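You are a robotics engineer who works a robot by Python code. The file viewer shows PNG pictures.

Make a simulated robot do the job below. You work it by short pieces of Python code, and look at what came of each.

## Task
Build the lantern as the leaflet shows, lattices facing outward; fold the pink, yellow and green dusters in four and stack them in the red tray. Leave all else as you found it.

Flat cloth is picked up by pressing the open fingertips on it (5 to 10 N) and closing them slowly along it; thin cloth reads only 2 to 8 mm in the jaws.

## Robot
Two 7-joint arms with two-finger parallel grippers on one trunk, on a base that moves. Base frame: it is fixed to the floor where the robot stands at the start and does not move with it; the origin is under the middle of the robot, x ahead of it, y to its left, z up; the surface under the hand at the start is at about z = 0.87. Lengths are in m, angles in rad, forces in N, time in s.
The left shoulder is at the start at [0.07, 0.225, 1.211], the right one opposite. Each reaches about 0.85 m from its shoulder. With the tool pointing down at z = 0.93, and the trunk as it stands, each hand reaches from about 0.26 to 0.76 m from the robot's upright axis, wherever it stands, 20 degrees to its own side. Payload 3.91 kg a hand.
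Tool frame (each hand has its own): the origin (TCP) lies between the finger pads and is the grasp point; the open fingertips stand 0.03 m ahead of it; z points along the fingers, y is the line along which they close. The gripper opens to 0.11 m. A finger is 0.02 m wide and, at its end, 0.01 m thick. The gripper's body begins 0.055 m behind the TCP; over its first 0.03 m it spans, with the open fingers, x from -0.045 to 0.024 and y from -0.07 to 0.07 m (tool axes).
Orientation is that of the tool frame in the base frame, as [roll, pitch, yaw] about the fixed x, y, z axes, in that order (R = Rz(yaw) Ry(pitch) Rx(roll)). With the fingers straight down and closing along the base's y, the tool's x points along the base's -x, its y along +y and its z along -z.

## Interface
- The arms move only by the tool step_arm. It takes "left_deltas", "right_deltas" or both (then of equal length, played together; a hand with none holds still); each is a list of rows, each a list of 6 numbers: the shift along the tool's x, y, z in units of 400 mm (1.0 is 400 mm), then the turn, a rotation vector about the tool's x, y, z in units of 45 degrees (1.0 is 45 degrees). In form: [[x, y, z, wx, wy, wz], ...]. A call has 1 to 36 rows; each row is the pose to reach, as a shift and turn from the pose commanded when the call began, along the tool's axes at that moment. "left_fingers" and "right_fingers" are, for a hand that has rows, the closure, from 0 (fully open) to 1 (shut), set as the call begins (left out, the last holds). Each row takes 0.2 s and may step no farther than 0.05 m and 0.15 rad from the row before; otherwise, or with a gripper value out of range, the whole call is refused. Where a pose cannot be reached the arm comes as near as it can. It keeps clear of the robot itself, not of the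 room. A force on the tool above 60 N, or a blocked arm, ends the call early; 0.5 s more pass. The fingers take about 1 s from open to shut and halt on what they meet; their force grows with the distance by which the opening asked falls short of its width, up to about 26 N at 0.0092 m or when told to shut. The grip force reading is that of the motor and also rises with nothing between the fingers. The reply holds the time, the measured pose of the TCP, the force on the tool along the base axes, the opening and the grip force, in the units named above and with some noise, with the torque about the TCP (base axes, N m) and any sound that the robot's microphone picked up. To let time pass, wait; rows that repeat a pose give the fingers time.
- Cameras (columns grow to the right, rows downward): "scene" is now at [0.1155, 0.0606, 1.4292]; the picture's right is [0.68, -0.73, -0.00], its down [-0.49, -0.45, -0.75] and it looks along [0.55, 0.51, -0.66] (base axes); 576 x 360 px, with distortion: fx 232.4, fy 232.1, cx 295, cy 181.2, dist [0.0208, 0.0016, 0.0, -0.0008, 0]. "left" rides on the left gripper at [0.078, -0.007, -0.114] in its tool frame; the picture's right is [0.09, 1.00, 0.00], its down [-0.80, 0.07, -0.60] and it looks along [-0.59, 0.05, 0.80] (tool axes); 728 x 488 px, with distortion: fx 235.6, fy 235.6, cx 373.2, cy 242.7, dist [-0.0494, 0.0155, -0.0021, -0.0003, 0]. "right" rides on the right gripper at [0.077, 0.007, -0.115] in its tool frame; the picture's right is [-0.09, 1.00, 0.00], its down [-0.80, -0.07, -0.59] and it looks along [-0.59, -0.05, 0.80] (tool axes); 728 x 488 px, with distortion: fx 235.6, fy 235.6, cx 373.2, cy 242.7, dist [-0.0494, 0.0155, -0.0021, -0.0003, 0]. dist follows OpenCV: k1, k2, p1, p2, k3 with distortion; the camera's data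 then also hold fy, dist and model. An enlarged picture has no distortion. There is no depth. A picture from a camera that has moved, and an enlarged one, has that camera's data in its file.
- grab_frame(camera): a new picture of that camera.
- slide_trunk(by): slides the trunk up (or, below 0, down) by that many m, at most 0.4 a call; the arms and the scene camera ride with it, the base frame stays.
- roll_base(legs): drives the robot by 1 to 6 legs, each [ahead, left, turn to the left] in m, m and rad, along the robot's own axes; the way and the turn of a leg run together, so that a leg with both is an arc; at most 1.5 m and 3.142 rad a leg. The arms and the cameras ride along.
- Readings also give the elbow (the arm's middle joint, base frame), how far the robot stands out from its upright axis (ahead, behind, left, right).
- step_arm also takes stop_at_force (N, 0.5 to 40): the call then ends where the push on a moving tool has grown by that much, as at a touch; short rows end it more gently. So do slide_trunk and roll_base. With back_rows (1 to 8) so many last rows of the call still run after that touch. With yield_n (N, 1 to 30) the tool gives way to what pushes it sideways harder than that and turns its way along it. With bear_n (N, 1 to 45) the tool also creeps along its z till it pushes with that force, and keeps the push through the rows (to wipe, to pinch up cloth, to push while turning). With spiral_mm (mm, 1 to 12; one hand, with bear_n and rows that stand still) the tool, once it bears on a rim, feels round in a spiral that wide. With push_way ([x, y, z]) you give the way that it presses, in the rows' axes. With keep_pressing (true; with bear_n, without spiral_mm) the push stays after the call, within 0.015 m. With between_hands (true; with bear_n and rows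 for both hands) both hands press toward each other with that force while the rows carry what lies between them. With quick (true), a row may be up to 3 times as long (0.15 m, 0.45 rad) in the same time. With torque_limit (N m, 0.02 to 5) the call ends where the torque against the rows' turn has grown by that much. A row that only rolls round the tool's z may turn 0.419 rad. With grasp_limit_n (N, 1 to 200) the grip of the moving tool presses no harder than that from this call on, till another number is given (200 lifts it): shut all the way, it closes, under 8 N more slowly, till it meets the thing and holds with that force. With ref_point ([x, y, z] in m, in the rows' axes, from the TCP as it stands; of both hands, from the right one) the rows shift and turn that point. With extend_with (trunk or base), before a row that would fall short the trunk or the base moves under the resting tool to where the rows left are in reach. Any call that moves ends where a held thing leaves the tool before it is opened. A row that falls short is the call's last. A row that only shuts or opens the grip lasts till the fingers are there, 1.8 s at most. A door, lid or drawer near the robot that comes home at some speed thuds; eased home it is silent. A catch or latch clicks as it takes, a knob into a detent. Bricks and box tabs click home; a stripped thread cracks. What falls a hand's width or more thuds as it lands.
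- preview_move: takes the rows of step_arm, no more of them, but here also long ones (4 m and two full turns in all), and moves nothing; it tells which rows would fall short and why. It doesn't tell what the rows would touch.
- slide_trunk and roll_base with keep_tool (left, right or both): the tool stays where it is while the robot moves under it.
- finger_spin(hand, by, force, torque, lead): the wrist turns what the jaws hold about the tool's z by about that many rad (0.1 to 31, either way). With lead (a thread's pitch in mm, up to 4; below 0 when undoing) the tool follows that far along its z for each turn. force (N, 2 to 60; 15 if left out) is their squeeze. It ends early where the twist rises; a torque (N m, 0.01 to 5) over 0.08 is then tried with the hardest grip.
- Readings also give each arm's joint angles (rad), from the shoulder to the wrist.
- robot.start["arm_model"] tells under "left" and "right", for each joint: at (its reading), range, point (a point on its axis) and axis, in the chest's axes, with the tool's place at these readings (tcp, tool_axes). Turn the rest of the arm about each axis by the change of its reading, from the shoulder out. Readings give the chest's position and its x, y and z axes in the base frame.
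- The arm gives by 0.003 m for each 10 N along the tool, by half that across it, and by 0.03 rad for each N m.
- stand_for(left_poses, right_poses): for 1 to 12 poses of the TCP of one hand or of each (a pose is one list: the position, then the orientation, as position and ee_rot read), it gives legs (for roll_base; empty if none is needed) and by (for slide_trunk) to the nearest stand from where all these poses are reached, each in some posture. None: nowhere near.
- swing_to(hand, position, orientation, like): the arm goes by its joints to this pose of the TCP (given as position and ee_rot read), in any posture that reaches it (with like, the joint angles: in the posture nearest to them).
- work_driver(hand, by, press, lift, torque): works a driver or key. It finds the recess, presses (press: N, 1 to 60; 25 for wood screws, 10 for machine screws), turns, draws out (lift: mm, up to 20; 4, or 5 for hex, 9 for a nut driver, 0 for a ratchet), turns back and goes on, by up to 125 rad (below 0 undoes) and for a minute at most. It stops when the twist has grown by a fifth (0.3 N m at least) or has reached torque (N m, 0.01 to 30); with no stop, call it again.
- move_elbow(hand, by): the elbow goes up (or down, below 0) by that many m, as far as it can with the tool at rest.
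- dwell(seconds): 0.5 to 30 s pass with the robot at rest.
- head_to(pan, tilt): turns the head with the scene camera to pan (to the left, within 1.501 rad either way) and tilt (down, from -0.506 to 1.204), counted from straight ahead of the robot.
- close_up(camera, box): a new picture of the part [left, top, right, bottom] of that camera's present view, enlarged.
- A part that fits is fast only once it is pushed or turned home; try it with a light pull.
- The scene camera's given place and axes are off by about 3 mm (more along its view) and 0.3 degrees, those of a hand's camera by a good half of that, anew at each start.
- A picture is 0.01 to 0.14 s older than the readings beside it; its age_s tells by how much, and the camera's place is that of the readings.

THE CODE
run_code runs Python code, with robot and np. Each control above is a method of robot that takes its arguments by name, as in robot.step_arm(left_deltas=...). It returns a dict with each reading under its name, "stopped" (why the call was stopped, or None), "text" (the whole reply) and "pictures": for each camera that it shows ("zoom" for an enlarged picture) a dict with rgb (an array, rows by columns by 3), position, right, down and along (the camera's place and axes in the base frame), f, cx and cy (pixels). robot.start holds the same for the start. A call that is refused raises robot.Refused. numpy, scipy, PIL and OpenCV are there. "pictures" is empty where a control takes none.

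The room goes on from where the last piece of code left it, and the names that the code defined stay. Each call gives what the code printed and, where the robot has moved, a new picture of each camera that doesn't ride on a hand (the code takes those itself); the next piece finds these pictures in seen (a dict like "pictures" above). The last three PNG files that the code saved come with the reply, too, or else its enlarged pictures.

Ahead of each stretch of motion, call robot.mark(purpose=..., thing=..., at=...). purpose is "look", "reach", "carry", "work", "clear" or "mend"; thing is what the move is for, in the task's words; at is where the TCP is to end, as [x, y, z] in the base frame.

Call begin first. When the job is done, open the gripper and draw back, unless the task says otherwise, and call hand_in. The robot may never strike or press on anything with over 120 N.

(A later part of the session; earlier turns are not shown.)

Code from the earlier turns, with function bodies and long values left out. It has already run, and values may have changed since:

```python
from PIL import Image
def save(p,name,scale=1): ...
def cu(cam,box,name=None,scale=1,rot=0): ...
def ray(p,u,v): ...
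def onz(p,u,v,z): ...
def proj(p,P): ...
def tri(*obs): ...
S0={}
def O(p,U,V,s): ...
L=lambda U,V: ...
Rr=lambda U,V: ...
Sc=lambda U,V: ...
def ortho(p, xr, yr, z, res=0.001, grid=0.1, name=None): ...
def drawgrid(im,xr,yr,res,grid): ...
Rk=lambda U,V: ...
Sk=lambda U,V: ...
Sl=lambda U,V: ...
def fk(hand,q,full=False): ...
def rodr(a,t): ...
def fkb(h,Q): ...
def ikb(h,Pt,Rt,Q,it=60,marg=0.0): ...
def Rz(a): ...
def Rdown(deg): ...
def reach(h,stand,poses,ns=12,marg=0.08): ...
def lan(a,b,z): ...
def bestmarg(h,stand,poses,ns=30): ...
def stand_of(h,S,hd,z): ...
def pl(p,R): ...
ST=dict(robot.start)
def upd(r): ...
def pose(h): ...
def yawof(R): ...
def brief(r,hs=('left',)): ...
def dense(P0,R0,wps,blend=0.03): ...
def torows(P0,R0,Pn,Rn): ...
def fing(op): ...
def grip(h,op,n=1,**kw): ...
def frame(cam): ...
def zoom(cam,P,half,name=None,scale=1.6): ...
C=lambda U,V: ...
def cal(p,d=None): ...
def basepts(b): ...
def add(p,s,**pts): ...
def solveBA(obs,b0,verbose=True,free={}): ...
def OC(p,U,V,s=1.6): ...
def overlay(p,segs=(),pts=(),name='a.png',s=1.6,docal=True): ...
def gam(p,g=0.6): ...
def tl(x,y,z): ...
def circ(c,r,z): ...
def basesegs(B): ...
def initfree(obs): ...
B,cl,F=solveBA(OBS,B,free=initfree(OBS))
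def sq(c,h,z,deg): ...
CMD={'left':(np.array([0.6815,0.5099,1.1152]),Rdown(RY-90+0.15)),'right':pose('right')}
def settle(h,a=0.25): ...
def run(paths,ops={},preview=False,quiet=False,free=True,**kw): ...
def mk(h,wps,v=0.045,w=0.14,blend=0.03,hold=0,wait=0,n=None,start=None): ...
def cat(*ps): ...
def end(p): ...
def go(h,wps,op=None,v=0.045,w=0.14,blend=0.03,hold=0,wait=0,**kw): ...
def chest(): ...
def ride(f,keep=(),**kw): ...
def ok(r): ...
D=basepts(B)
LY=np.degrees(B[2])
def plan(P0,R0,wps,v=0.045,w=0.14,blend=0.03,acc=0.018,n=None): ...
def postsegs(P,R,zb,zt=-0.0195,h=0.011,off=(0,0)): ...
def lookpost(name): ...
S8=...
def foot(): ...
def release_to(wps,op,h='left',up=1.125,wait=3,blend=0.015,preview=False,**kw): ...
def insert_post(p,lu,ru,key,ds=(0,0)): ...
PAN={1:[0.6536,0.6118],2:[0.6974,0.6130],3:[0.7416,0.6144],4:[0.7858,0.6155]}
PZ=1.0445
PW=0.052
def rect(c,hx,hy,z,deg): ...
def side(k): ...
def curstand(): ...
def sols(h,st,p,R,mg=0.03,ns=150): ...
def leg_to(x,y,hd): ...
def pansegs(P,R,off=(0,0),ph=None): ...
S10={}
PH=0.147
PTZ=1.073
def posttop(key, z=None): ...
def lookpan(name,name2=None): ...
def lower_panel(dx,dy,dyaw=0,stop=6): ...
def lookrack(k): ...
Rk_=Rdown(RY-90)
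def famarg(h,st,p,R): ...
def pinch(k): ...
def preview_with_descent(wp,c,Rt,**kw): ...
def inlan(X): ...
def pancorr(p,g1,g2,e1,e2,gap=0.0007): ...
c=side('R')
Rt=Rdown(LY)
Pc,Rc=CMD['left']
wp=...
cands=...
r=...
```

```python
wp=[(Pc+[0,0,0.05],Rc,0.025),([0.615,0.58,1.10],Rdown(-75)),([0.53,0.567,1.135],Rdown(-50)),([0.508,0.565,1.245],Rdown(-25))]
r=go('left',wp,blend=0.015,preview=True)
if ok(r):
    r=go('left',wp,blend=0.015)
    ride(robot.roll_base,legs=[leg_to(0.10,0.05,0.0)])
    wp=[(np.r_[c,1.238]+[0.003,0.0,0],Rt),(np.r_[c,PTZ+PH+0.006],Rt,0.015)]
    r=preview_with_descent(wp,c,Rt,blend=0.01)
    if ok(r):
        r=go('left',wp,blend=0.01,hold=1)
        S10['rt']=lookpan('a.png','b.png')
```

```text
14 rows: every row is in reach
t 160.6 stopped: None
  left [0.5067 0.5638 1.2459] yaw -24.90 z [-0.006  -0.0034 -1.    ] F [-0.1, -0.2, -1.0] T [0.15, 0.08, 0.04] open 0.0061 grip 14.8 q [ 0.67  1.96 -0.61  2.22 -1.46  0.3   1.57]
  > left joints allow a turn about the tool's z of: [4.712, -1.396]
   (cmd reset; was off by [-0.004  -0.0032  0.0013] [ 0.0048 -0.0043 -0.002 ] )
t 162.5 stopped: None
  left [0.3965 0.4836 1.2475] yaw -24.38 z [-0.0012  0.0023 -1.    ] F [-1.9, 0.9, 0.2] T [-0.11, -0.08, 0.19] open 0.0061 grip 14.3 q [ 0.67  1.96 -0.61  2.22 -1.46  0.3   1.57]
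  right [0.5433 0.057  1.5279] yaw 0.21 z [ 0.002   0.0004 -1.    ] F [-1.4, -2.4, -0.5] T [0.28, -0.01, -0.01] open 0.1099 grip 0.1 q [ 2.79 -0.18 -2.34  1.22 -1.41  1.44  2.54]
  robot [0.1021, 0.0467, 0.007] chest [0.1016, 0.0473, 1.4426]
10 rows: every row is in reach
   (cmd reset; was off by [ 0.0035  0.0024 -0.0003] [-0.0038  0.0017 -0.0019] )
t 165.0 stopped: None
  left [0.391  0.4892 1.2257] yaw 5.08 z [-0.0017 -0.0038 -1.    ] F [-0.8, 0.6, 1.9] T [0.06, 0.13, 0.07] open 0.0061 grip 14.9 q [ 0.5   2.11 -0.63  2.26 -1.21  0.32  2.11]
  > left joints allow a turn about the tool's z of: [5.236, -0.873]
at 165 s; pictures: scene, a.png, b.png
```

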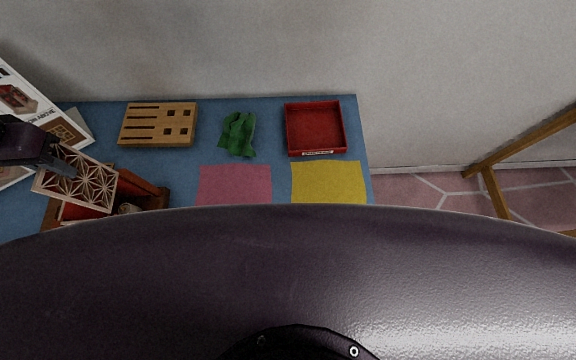

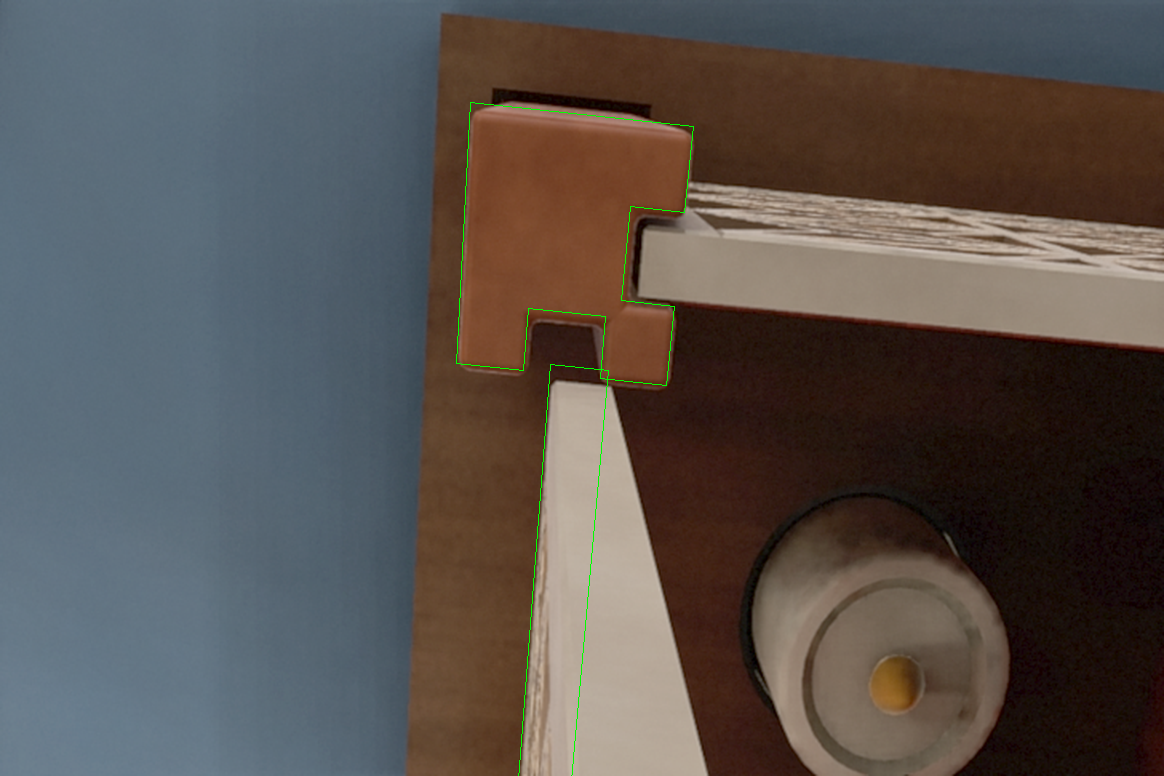

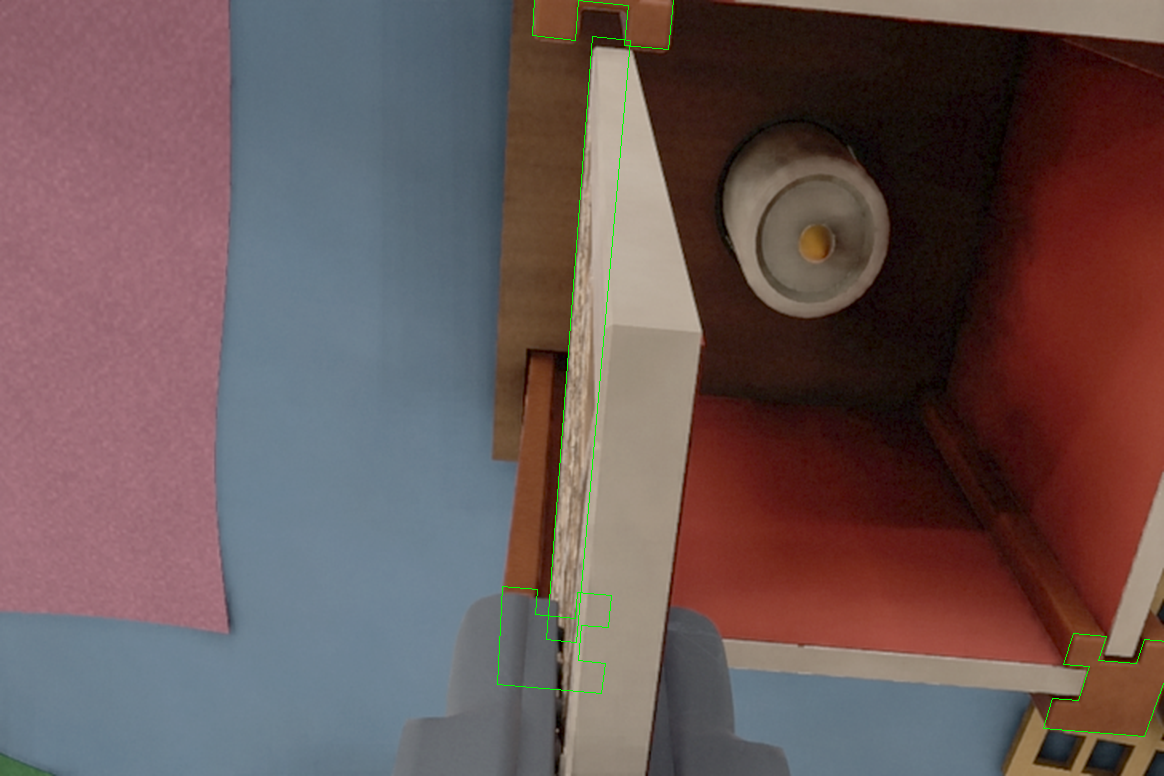

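```python
dx,dy=pancorr(S10['rt'],(531,321),(600,327),(551,380),(611,386))
r=lower_panel(dx,dy,0.1)
P,R=pose('left')
p=zoom('left',[P+R@[PW,0,0.0],P+R@[PW,0,PH]],90); overlay(gam(p),[posttop(k) for k in ['smm','smp','spm','spp']],[],'a.png')
p=zoom('scene',[P,P+[0.05,0,-0.1]],48,'b.png',2)
```

```text
groove [array([ 0.0552, -0.0053,  0.1528]), array([0.0553, 0.0019, 0.1528])] panel [array([ 0.0507, -0.0028,  0.147 ]), array([0.0507, 0.0033, 0.147 ])]
dx,dy 0.0038293056050619154 -0.001971411136715161
t 173.3 stopped: stopped in row 20 (left hand): the force on the tool changed by as much as was asked; the commanded pose now lies on the row's line, as far along as the tool got
  left [0.387  0.4874 1.0519] yaw 5.08 z [-0.0017 -0.0038 -1.    ] F [1.0, 0.9, 0.8] T [0.07, 0.22, 0.11] open 0.0061 grip 15.0 q [ 0.28  1.77 -0.9   2.08 -0.94 -0.11  2.01]
  > left joints allow a turn about the tool's z of: [5.411, -0.873]
  > stopped in row 20 (left hand): the force on the tool changed by as much as was asked; the commanded pose now lies on the row's line, as far along as the tool got
panel bottom z 0.9049
at 173 s; pictures: scene, a.png, b.png
```

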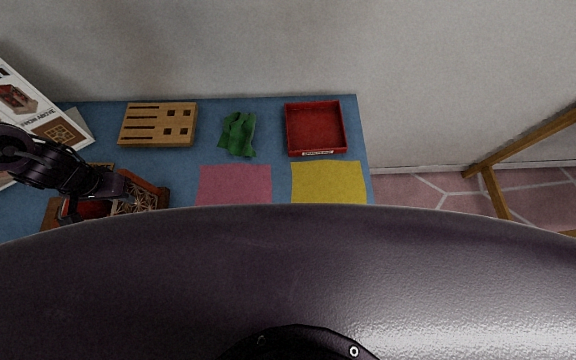

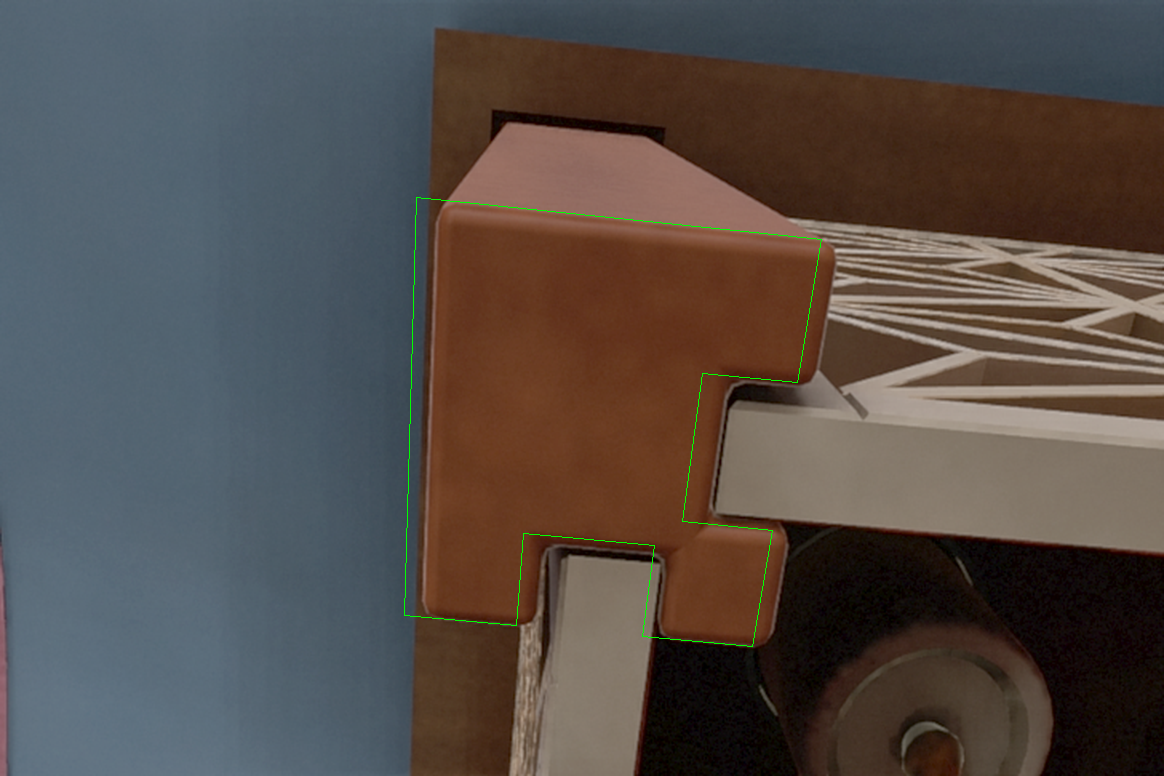

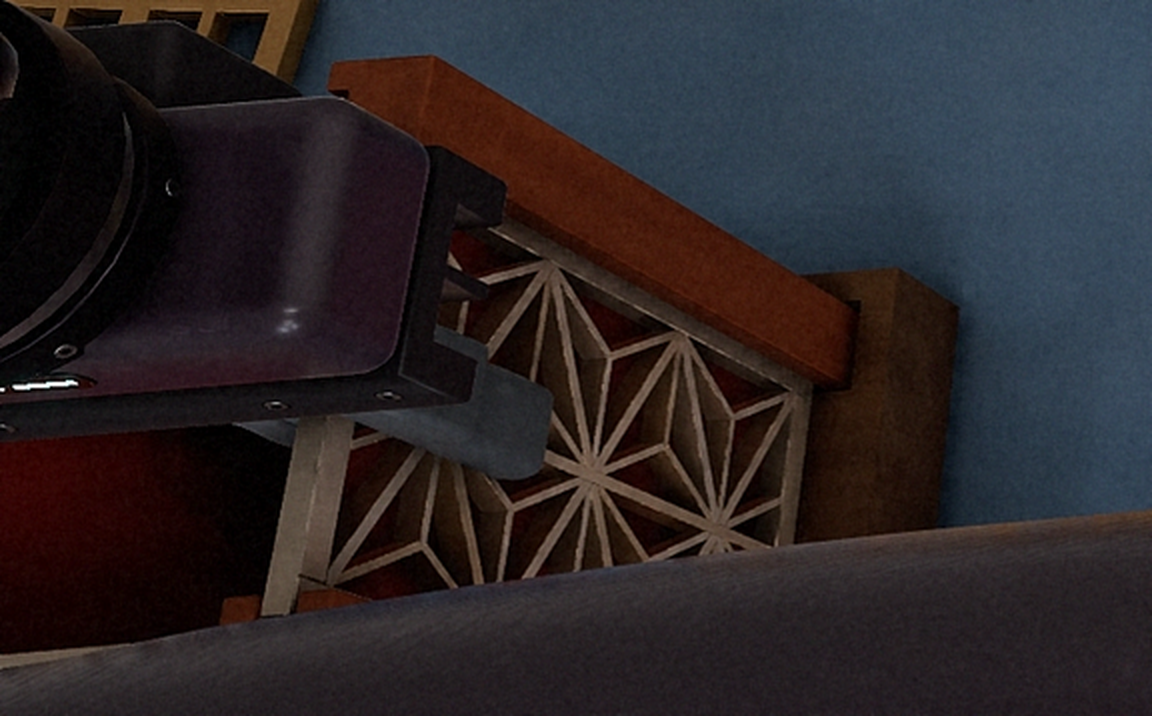

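```python
FO={
 'o_mm':[(0,349,71),(1,1009,669),(2,855,680)],'o_mp':[(0,851,69),(1,473,633),(2,374,637)],'o_pp':[(0,612,527),(1,122,18),(2,246,26)],'o_pm':[(0,231,533),(1,859,87),(2,857,93)],
 'u_mm':[(0,411,184),(1,877,574),(2,757,575)],'u_mp':[(0,701,182),(1,535,551),(2,454,549)],'u_pp':[(0,569,457),(1,350,186),(2,393,185)],'u_pm':[(0,328,460),(1,763,222),(2,745,221)],
 'l_mm':[(0,416,210),(1,851,534),(2,734,541)],'l_mp':[(0,647,207),(1,566,513),(2,484,518)],'l_pp':[(0,549,432),(1,428,220),(2,437,222)],'l_pm':[(0,347,432),(1,756,247),(2,722,251)],
 'w_pp':[(0,540,423),(1,462,223),(2,453,224)],'w_mp':[(0,629,209),(1,587,499),(2,494,511)],
 'b_mm':[(0,313,72),(1,1044,624)],'b_pm':[(0,208,503),(1,915,71)]}
fp=[S0['l_frame'],S8['frame'],S10['frame']]; FX={}
for n,oo in FO.items():
    FX[n],e=tri(*[OC(fp[i],u,v) for i,u,v in oo]); print(n,FX[n],np.round(np.array(e)*1000,1))
def fitsq(X):
    X=np.array(X); c=X.mean(0); U=np.array([(-1,-1),(-1,1),(1,1),(1,-1)],float); Y=X[:,:2]-c[:2]
    a=(U*Y).sum(); b=(U[:,0]*Y[:,1]-U[:,1]*Y[:,0]).sum(); return c,np.degrees(np.arctan2(b,a)),np.hypot(a,b)/8
for k in 'oul': print(k,fitsq([FX[k+'_'+n] for n in ('mm','mp','pp','pm')]))
LO={'pm':[OC(S10['lid'],383,203),OC(S0['r_base'],813,731)],'mm':[OC(S10['lid'],818,283),OC(S0['r_base'],973,499),OC(S8['lid'],877,438)],'pp':[OC(S10['lid'],374,573),OC(S0['r_base'],1023,720)],
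    'mp':[OC(S8['lid'],412,329),OC(S0['l_frame'],430,579)],'knob':[OC(S10['lid'],568,477),OC(S8['lid'],481,68),OC(S0['r_base'],1057,622)],'mm_b':[OC(S10['lid'],817,271),OC(S0['r_base'],958,499),OC(S8['lid'],891,436)]}
LX={}
for n,oo in LO.items(): LX[n],e=tri(*oo); print(n,LX[n],np.round(np.array(e)*1000,1))
print(fitsq([LX[n] for n in ('mm','mp','pp','pm')]))
```

```text
o_mm [0.2904 0.6506 0.8966] [0.4 0.6 0.3]
o_mp [0.2757 0.8088 0.8976] [0.9 0.6 0.4]
o_pp [0.4333 0.8244 0.8972] [0.2 0.3 0.1]
o_pm [0.4491 0.6655 0.8986] [0.3 0.3 0.1]
u_mm [0.3189 0.6846 0.8973] [0.8 0.5 0.4]
u_mp [0.3096 0.78   0.8987] [0.5 0.4 0.4]
u_pp [0.4053 0.7895 0.8979] [0.5 0.2 0.4]
u_pm [0.4148 0.6935 0.8988] [0.1 0.1 0.1]
l_mm [0.3267 0.6935 0.8908] [0.9 0.4 0.5]
l_mp [0.319  0.7729 0.8912] [0.8 0.7 0.2]
l_pp [0.398  0.7805 0.8916] [0.3 0.4 0.4]
l_pm [0.4057 0.7011 0.8911] [0.3 0.5 0.2]
w_pp [0.3968 0.7785 0.8857] [1.  1.2 0.7]
w_mp [0.3203 0.7717 0.8845] [0.7 0.3 0.7]
b_mm [0.2916 0.6502 0.8704] [0.2 0.2]
b_pm [0.4491 0.6659 0.8694] [0.4 0.4]
o (array([0.3621, 0.7373, 0.8975]), np.float64(5.51284896609221), np.float64(0.0795383153357316))
u (array([0.3621, 0.7369, 0.8982]), np.float64(5.5636688814074065), np.float64(0.04810449089889704))
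l (array([0.3623, 0.737 , 0.8912]), np.float64(5.548960427351488), np.float64(0.03977913041257311))
pm [0.5661 0.6828 0.8743] [0.1 0.1]
mm [0.4721 0.684  0.875 ] [0.  0.5 0.4]
pp [0.5687 0.7763 0.8745] [0.6 0.6]
mp [0.474  0.7768 0.876 ] [0.6 0.6]
knob [0.5204 0.7318 0.8938] [0.8 1.1 0.4]
mm_b [0.4726 0.6832 0.8706] [0.2 0.4 0.5]
(array([0.5202, 0.7299, 0.8749]), np.float64(-0.9524113845907728), np.float64(0.04688953448857749))
at 173 s; pictures: none, as the robot has not moved
```

```python
FC=np.array([0.3622,0.7371]); FY=5.53
FG=FC+Rz(np.radians(FY))[:2,:2]@[0,0.060]
robot.mark(purpose='reach',thing='top frame',at=list(FG)+[0.905])
Pc,Rc=CMD['left']
r=release_to([([0.381,0.545,1.15],Rdown(FY))],0.03,up=1.125,hold=1)
S11={}
S11['top']=zoom('left',[np.r_[D[k][:2],PTZ] for k in ['smm','smp','spm','spp']]+[lan(-.075,-.075,PTZ),lan(-.075,.075,PTZ)],60); overlay(gam(S11['top']),[posttop(k) for k in ['smm','smp','spm','spp']],[],'a.png')
for st_z in [1.30,1.27]:
    st=curstand()[:3]+(st_z,)
    print(st_z,[famarg('left',st,p_,R_)[0] for p_,R_ in [(np.r_[FG,0.905],Rdown(5)),(lan(0,.06,1.13),Rdown(5)),([0.52,0.73,0.905],Rdown(0)),(lan(0,0,1.14),Rdown(5))]])
```

```text
t 176.2 stopped: None
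  left [0.3801 0.5449 1.1502] yaw 5.59 z [-0.0005  0.0056 -1.    ] F [-2.4, -1.4, 0.4] T [0.25, -0.44, 0.15] open 0.0299 grip 0.1 q [ 0.41  2.06 -0.88  2.1  -0.99  0.18  1.94]
  > left joints allow a turn about the tool's z of: [5.236, -1.047]
1.3 [0.3, 0.3, 0.3, 0.25]
1.27 [0.3, 0.25, 0.3, 0.2]
at 176 s; pictures: scene, a.png
```

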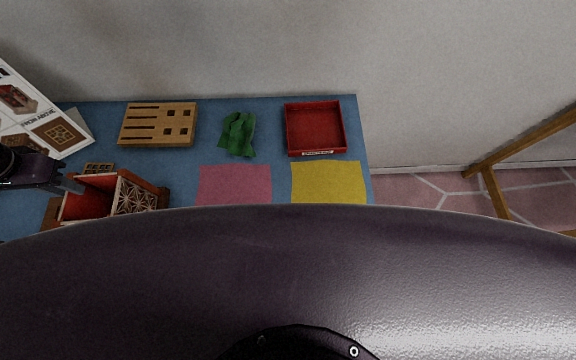

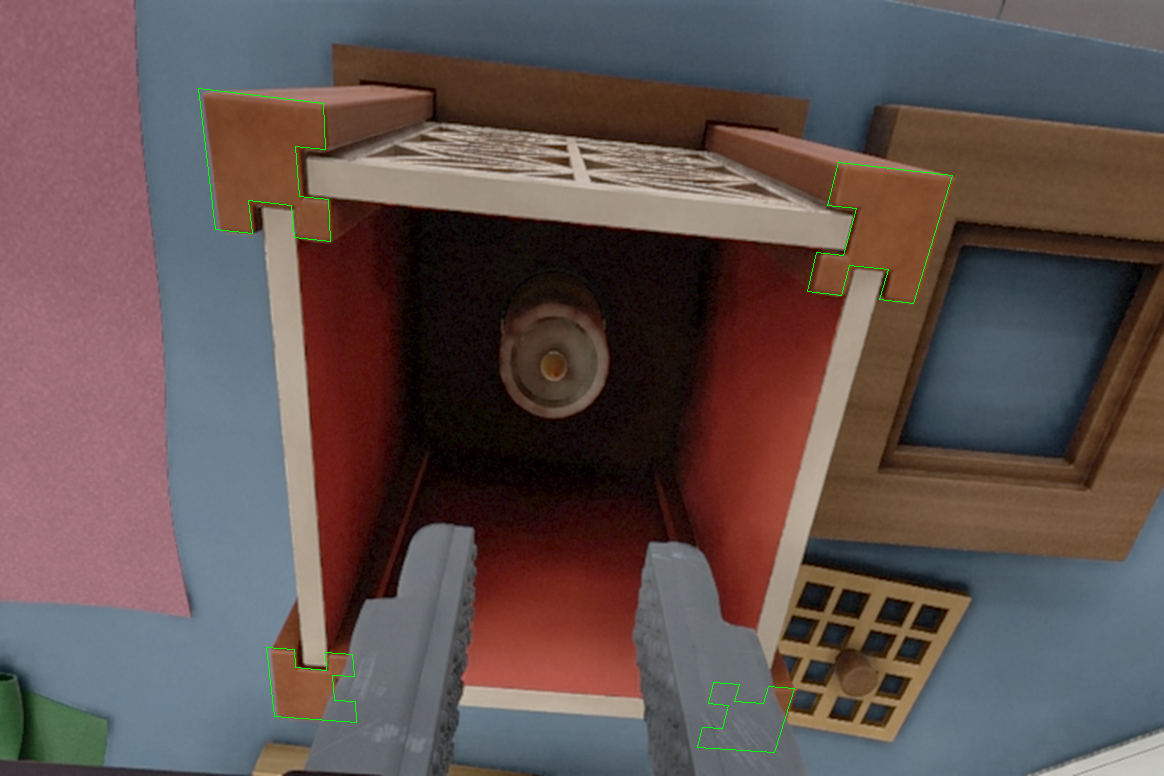

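```python
r=go('left',[(np.r_[FG,1.115],Rdown(FY))],op=0.062)
ride(robot.slide_trunk,by=-0.155)
def framesegs(c,yaw,z,R=None):
    return [sq(c,0.08,z,yaw),sq(c,0.048,z,yaw),sq(c,0.04,z-0.007,yaw)]
S11['f']=zoom('left',sq(FC,0.08,0.898,FY),60); overlay(gam(S11['f']),framesegs(FC,FY,0.898),[],'a.png')
r=go('left',[(np.r_[FG,0.905],Rdown(FY))],preview=True); print(ST['left_elbow'])
```

```text
t 179.2 stopped: None
  left [0.3571 0.7974 1.1158] yaw 5.59 z [-0.0023  0.0034 -1.    ] F [-0.5, 1.6, 0.2] T [-0.05, -0.01, -0.04] open 0.0621 grip 0.0 q [-0.01  1.74 -0.63  1.   -1.09  0.47  1.16]
  > left joints allow a turn about the tool's z of: [5.585, -1.92]
   (cmd reset; was off by [ 0.0036  0.0043 -0.0004] [-0.002  0.002 -0.   ] )
t 181.6 stopped: None
  left [0.3559 0.7966 0.9622] yaw 5.59 z [-0.0023  0.0034 -1.    ] F [1.0, 0.7, 0.5] T [0.08, 0.26, 0.12] open 0.0621 grip 0.0 q [-0.04  1.76 -0.64  1.02 -1.07  0.49  1.18]
  right [0.5459 0.0607 1.3728] yaw 0.21 z [ 0.     -0.0016 -1.    ] F [0.2, -1.2, -1.0] T [0.12, 0.08, 0.13] open 0.1099 grip 0.2 q [ 2.8  -0.18 -2.33  1.22 -1.42  1.44  2.54]
  robot [0.1024, 0.047, 0.007] chest [0.1052, 0.0523, 1.2881]
4 rows: every row is in reach
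[0.188, 0.57, 1.332]
at 182 s; pictures: scene, a.png
```

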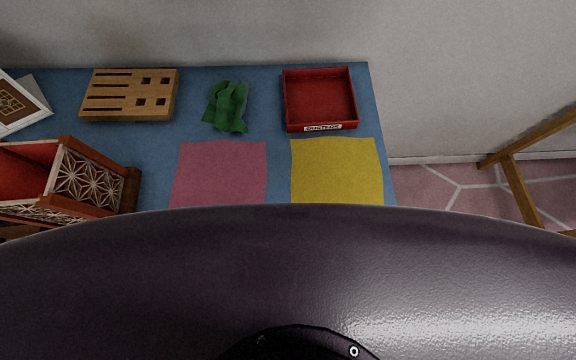

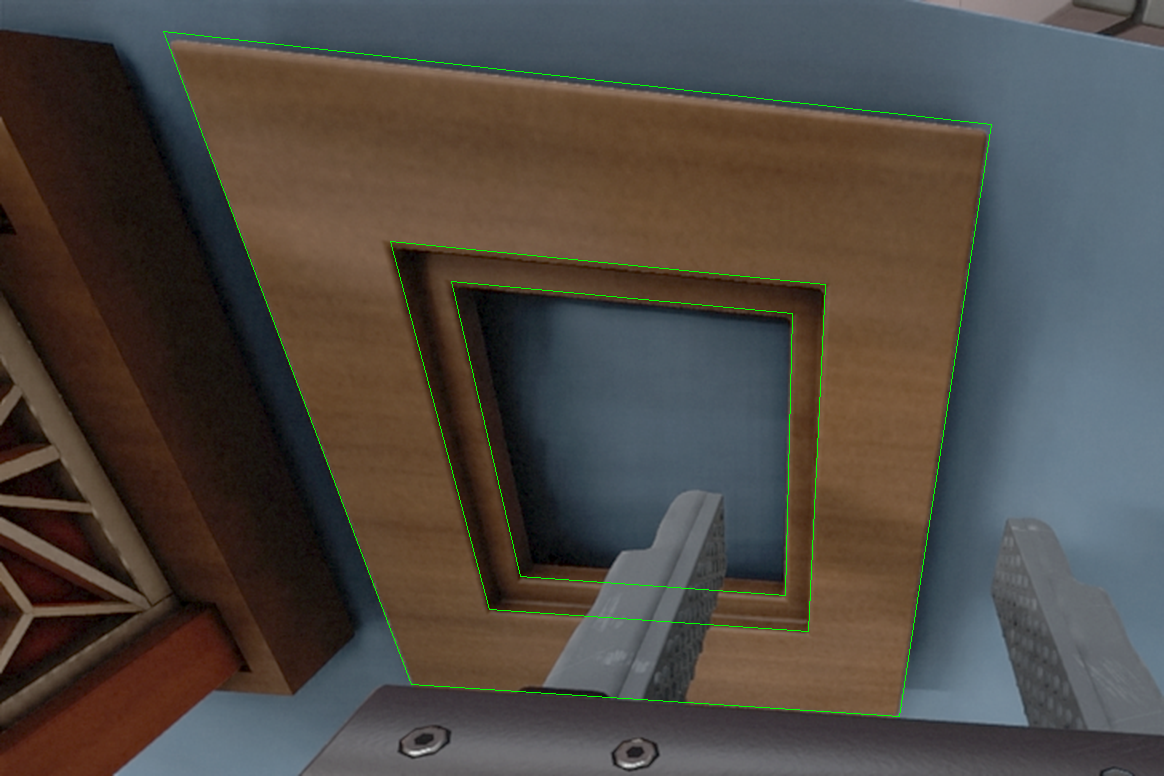

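```python
r=go('left',[(np.r_[FG+[0.0003,0],0.905],Rdown(FY))],v=0.022,op=0.058)
r=grip('left',0.028,grasp_limit_n=200)
Pg,Rg=pose('left')
S11['g']=zoom('left',sq(FC,0.08,0.898,FY)[:2]+[np.r_[FC,0.898]],60); overlay(gam(S11['g']),framesegs(FC,FY,0.898),[],'a.png')
def carried(segs,P0,R0):
    P,R=pose('left'); return [[P+R@R0.T@(np.array(x)-P0) for x in s] for s in segs]
robot.mark(purpose='carry',thing='top frame',at=list(lan(0,0.06,1.094)))
Pc,Rc=CMD['left']
r=go('left',[(Pc+[0,0,0.03],Rc,0.015),(Pc+[0,0.004,0.225],Rc)],v=0.04,hold=1)
fs=carried(framesegs(FC,FY,0.898),Pg,Rg)
S11['h']=zoom('left',fs[0][:2]+[np.mean(fs[0][:4],0)],60); overlay(gam(S11['h']),fs,[],'b.png')
S11['hs']=zoom('scene',fs[0],48); overlay(gam(S11['hs']),fs,[],'c.png',2);
```

```text
t 183.4 stopped: None
  left [0.358  0.7973 0.9047] yaw 5.48 z [ 0.0049  0.0009 -1.    ] F [-1.0, 0.4, 0.7] T [-0.04, 0.04, 0.17] open 0.058 grip 0.1 q [-0.63  1.67 -0.13  0.93 -0.94  0.5   1.22]
  > left joints allow a turn about the tool's z of: [5.411, -1.92]
t 184.3 stopped: None
  left [0.3577 0.7973 0.9051] yaw 5.48 z [ 0.0021 -0.0014 -1.    ] F [-0.7, -0.2, 1.5] T [0.22, 0.03, 0.06] open 0.0397 grip 26.0 q [-0.64  1.68 -0.13  0.93 -0.94  0.5   1.22]
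  > left joints allow a turn about the tool's z of: [5.411, -1.92]
t 187.2 stopped: None
  left [0.3565 0.8009 1.1295] yaw 5.48 z [ 0.0026  0.0039 -1.    ] F [0.3, 0.7, -2.1] T [0.15, 0.13, 0.19] open 0.0397 grip 26.1 q [-0.05  2.09 -0.64  1.04 -1.23  0.79  1.12]
  > left joints allow a turn about the tool's z of: [5.934, -1.92]
at 187 s; pictures: scene, a.png, b.png, c.png
```

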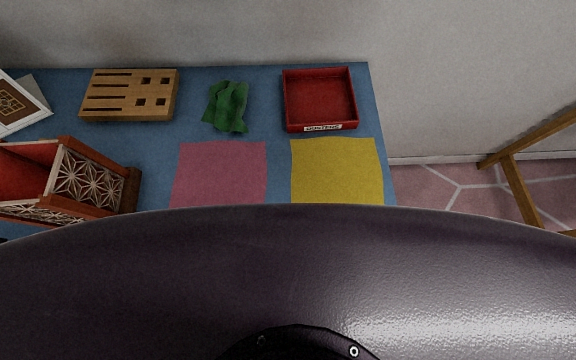

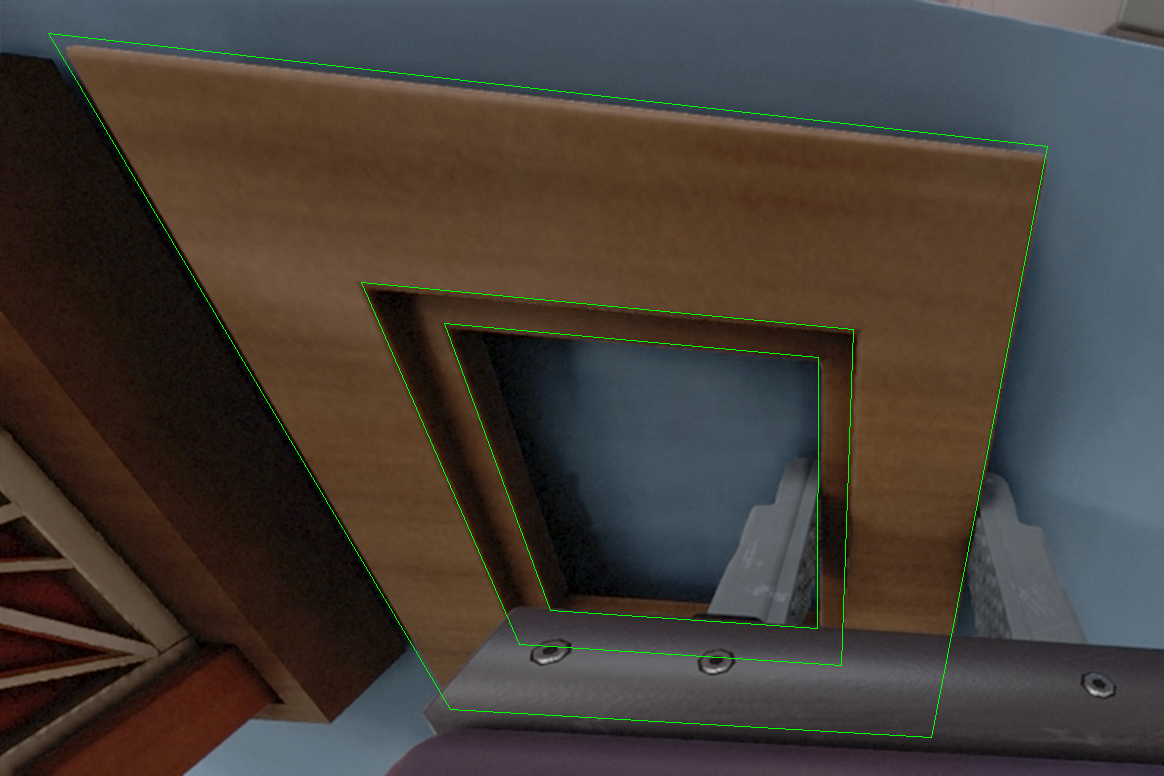

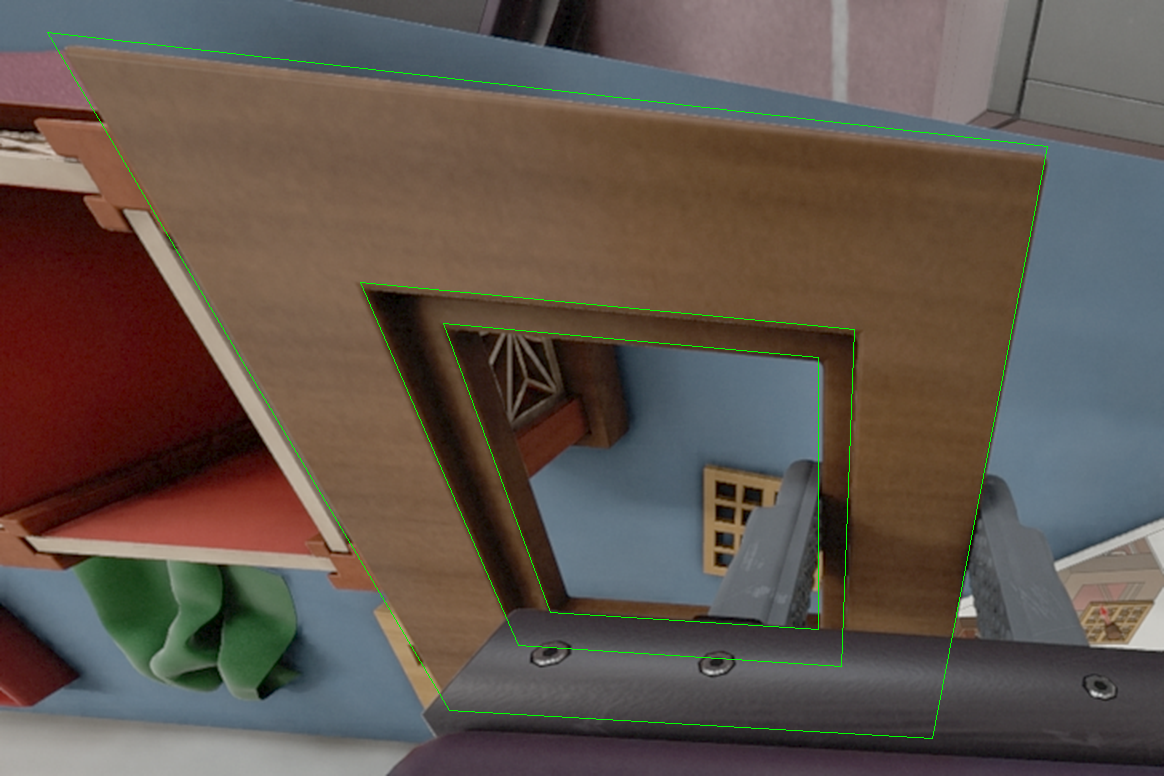

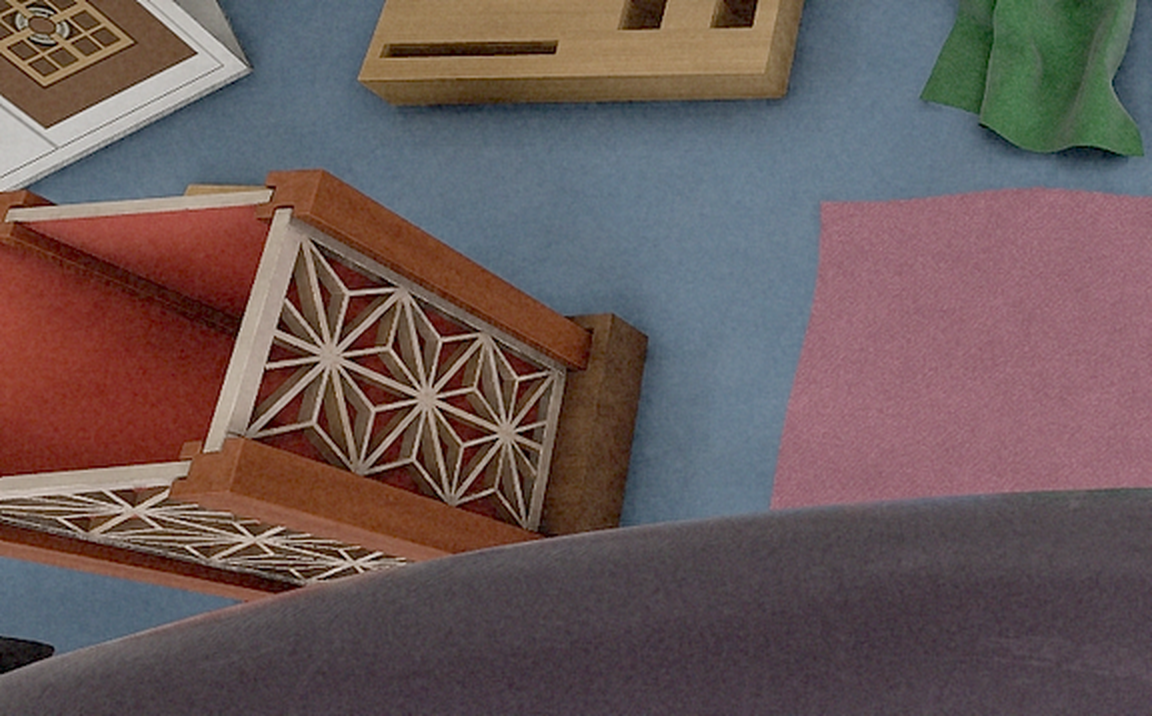

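```python
fo=Rg.T@(np.r_[FC,0.898]-Pg)+[-0.0006,0,0]; print(fo)
Rrel=Rg.T@Rdown(FY)
Rt=Rdown(LY)@Rrel.T
tgt=np.r_[B[:2],1.073+0.006+0.028]-Rt@fo
r=go('left',[(tgt+[0,0.015,0.012],Rt),(tgt,Rt,0.012)],v=0.035,blend=0.012,hold=1)
P,R=pose('left'); fc=P+R@fo; print('frame centre',fc,'vs',B[:2],'tilt',(R@Rrel)[:,2],'yaw',yawof(R@Rrel))
def fsegs():
    P,R=pose('left'); c=P+R@fo; M=R@Rrel
    return [[c+M@np.array([a*h,b*h,z]) for a,b in [(-1,-1),(-1,1),(1,1),(1,-1),(-1,-1)]] for h,z in [(0.0797,0),(0.0797,0.028),(0.04,0.014)]]
segs=fsegs()+[posttop(k) for k in ['smm','smp','spm','spp']]
S11['p_s']=zoom('scene',segs[0]+segs[1],48); overlay(gam(S11['p_s']),segs,[],'a.png',2)
S11['p_l']=zoom('left',segs[0][1:3]+[fc],60); overlay(gam(S11['p_l']),segs,[],'b.png');
```

```text
[ 0.0007 -0.0603  0.0072]
t 190.1 stopped: None
  left [0.3775 0.606  1.1145] yaw 5.08 z [ 0.0025 -0.0054 -1.    ] F [-0.8, 0.4, -1.1] T [0.43, 0.12, 0.02] open 0.0397 grip 25.8 q [ 0.51  2.23 -0.74  1.93 -1.24  0.48  1.7 ]
  > left joints allow a turn about the tool's z of: [4.887, -1.222]
frame centre [0.3822 0.5458 1.1076] vs [0.3822 0.5448] tilt [ 0.0004 -0.004  -1.    ] yaw 5.128470755147516
at 190 s; pictures: scene, a.png, b.png
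```

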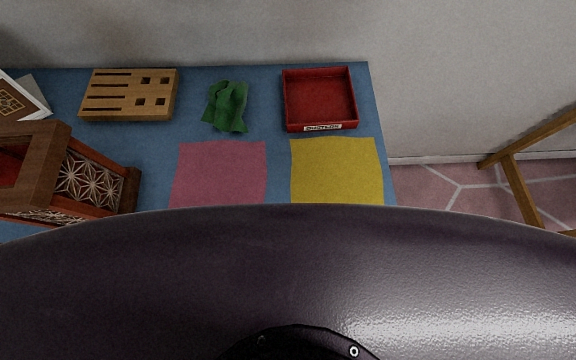

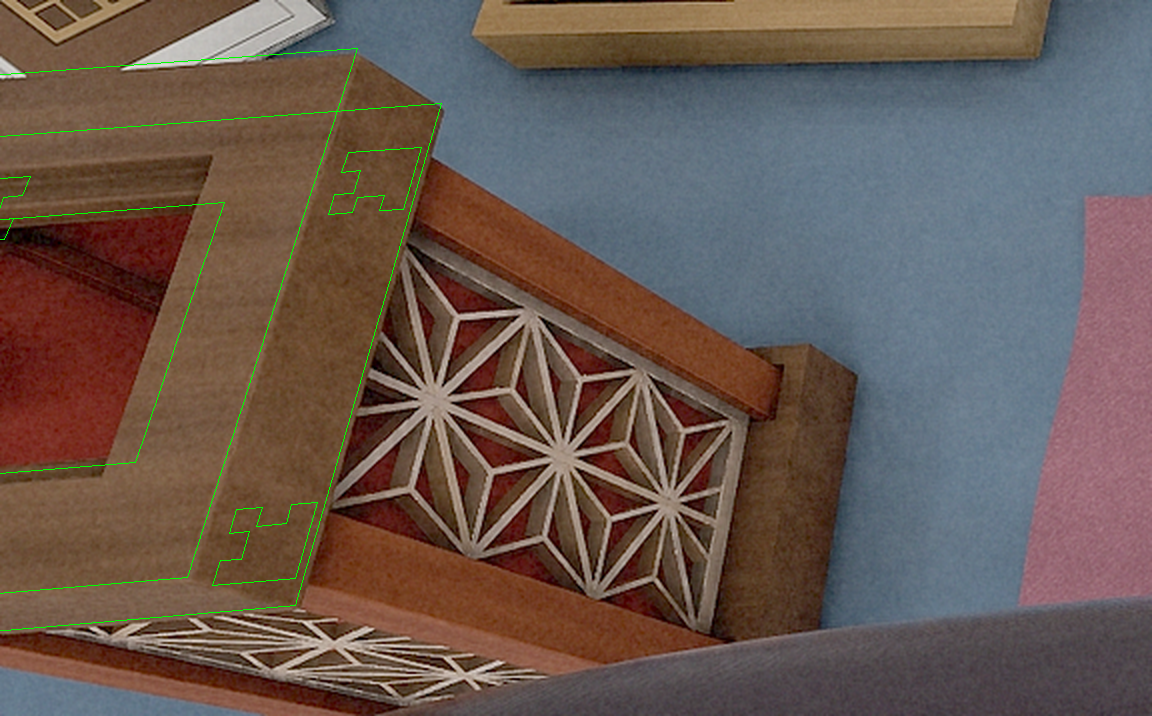

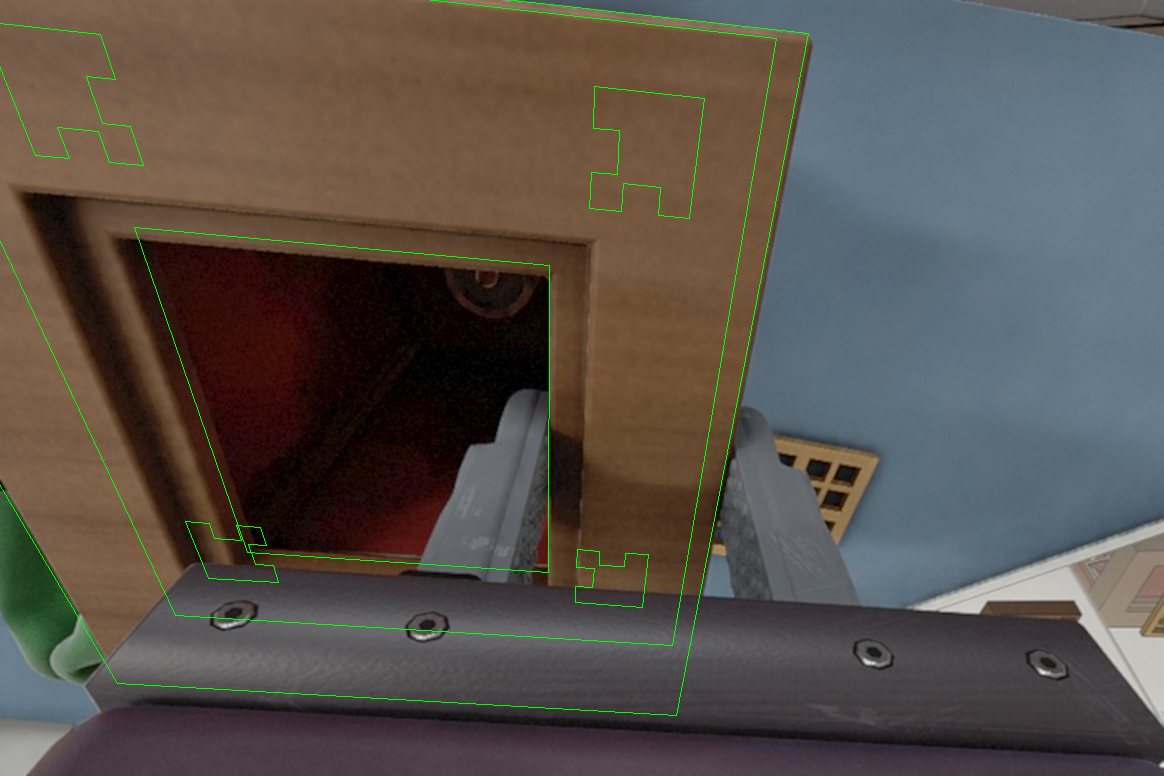

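```python
Pc,Rc=CMD['left']; d=np.array([0,-0.0008,0])
r=go('left',[(Pc+d+[0,0,-0.003],Rc,0.003),(Pc+d+[0,0,-0.028],Rc,0.003)],blend=0,stop_at_force=10)
P,R=pose('left'); fc=P+R@fo; print('frame top centre',fc,'bottom',fc[2]-0.028,'tilt',(R@Rrel)[:,2])
segs=fsegs()
S11['q_s']=zoom('scene',segs[0]+segs[1],48); overlay(gam(S11['q_s']),segs[:2],[],'a.png',2)
S11['q_l']=zoom('left',segs[0][:3]+[fc],60); overlay(gam(S11['q_l']),segs[:1],[],'b.png');
```

```text
t 192.4 stopped: stopped in row 9 (left hand): the force on the tool changed by as much as was asked; the commanded pose now lies on the row's line, as far along as the tool got
  left [0.3782 0.6056 1.0981] yaw 5.08 z [ 0.0045 -0.0052 -1.    ] F [-1.7, -0.5, 2.5] T [0.31, -0.08, 0.06] open 0.0397 grip 25.6 q [ 0.51  2.2  -0.77  1.93 -1.21  0.45  1.71]
  > left joints allow a turn about the tool's z of: [4.887, -1.222]
  > stopped in row 9 (left hand): the force on the tool changed by as much as was asked; the commanded pose now lies on the row's line, as far along as the tool got
frame top centre [0.3829 0.5454 1.0912] bottom 1.0632413541510362 tilt [ 0.0023 -0.0038 -1.    ]
at 192 s; pictures: scene, a.png, b.png
```

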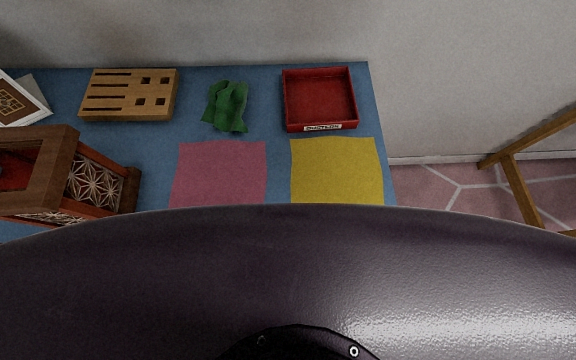

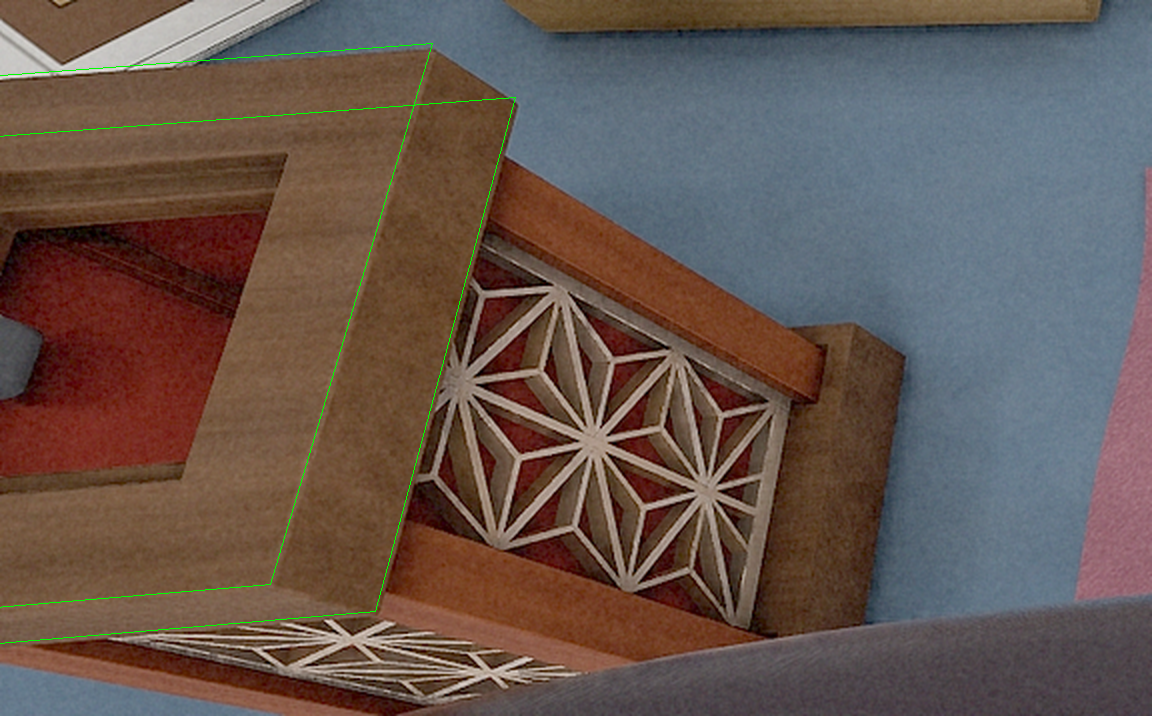

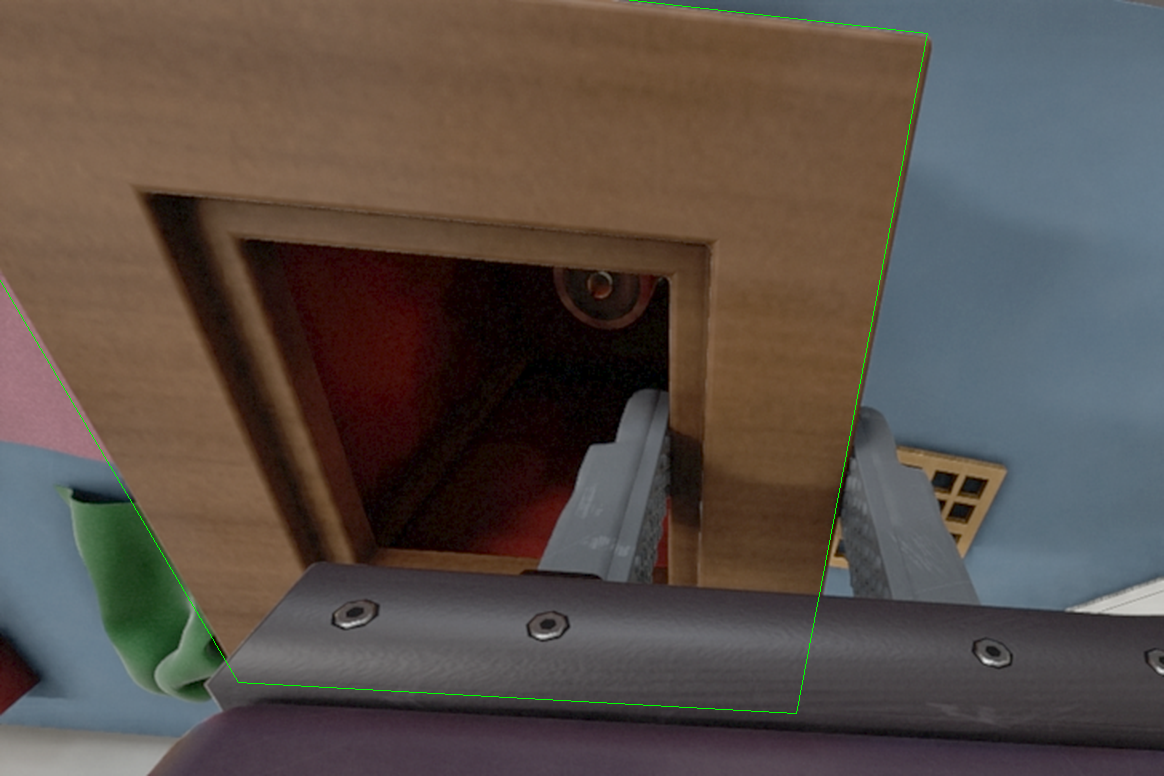

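```python
def onplane(p,U,V,P0,n,s=1.6):
    o,w=ray(*OC(p,U,V,s)); return o+w*((np.array(P0)-o)@n)/(w@n)
ny=Rz(np.radians(FY))[:,1]; nx=Rz(np.radians(FY))[:,0]
I=Image.fromarray(gam(S11['h'])['rgb']).crop((240,170,440,400)).resize((1000,1150),Image.LANCZOS); I.save('a.png')
for u in [(484,335),(568,597),(447,327),(553,611)]: print(onplane(S11['g'],*u,np.r_[FC+[0.0006,0],0]-0.04*ny,ny))
for u in [(640,599),(690,603)]: print(onplane(S11['g'],*u,np.r_[FC+[0.0006,0],0]+0.04*nx,nx))
for u in [(534,566),(600,570),(770,580)]: print(onplane(S11['f'],*u,np.r_[FC+[0.0006,0],0]+0.04*nx,nx))
for u in [(525,577),(600,583),(770,595)]: print('top',onplane(S11['f'],*u,np.r_[FC+[0.0006,0],0]+0.04*nx,nx))
```

```text
[0.3311 0.6938 0.8796]
[0.408  0.7013 0.8814]
[0.3271 0.6935 0.8905]
[0.4066 0.7012 0.8901]
[0.4043 0.7238 0.8818]
[0.4028 0.7395 0.8821]
[0.4064 0.7022 0.8833]
[0.4044 0.7222 0.8828]
[0.3993 0.7751 0.8811]
top [0.4064 0.7021 0.8902]
top [0.4042 0.7245 0.8905]
top [0.3992 0.7761 0.8902]
at 192 s; pictures: a.png
```

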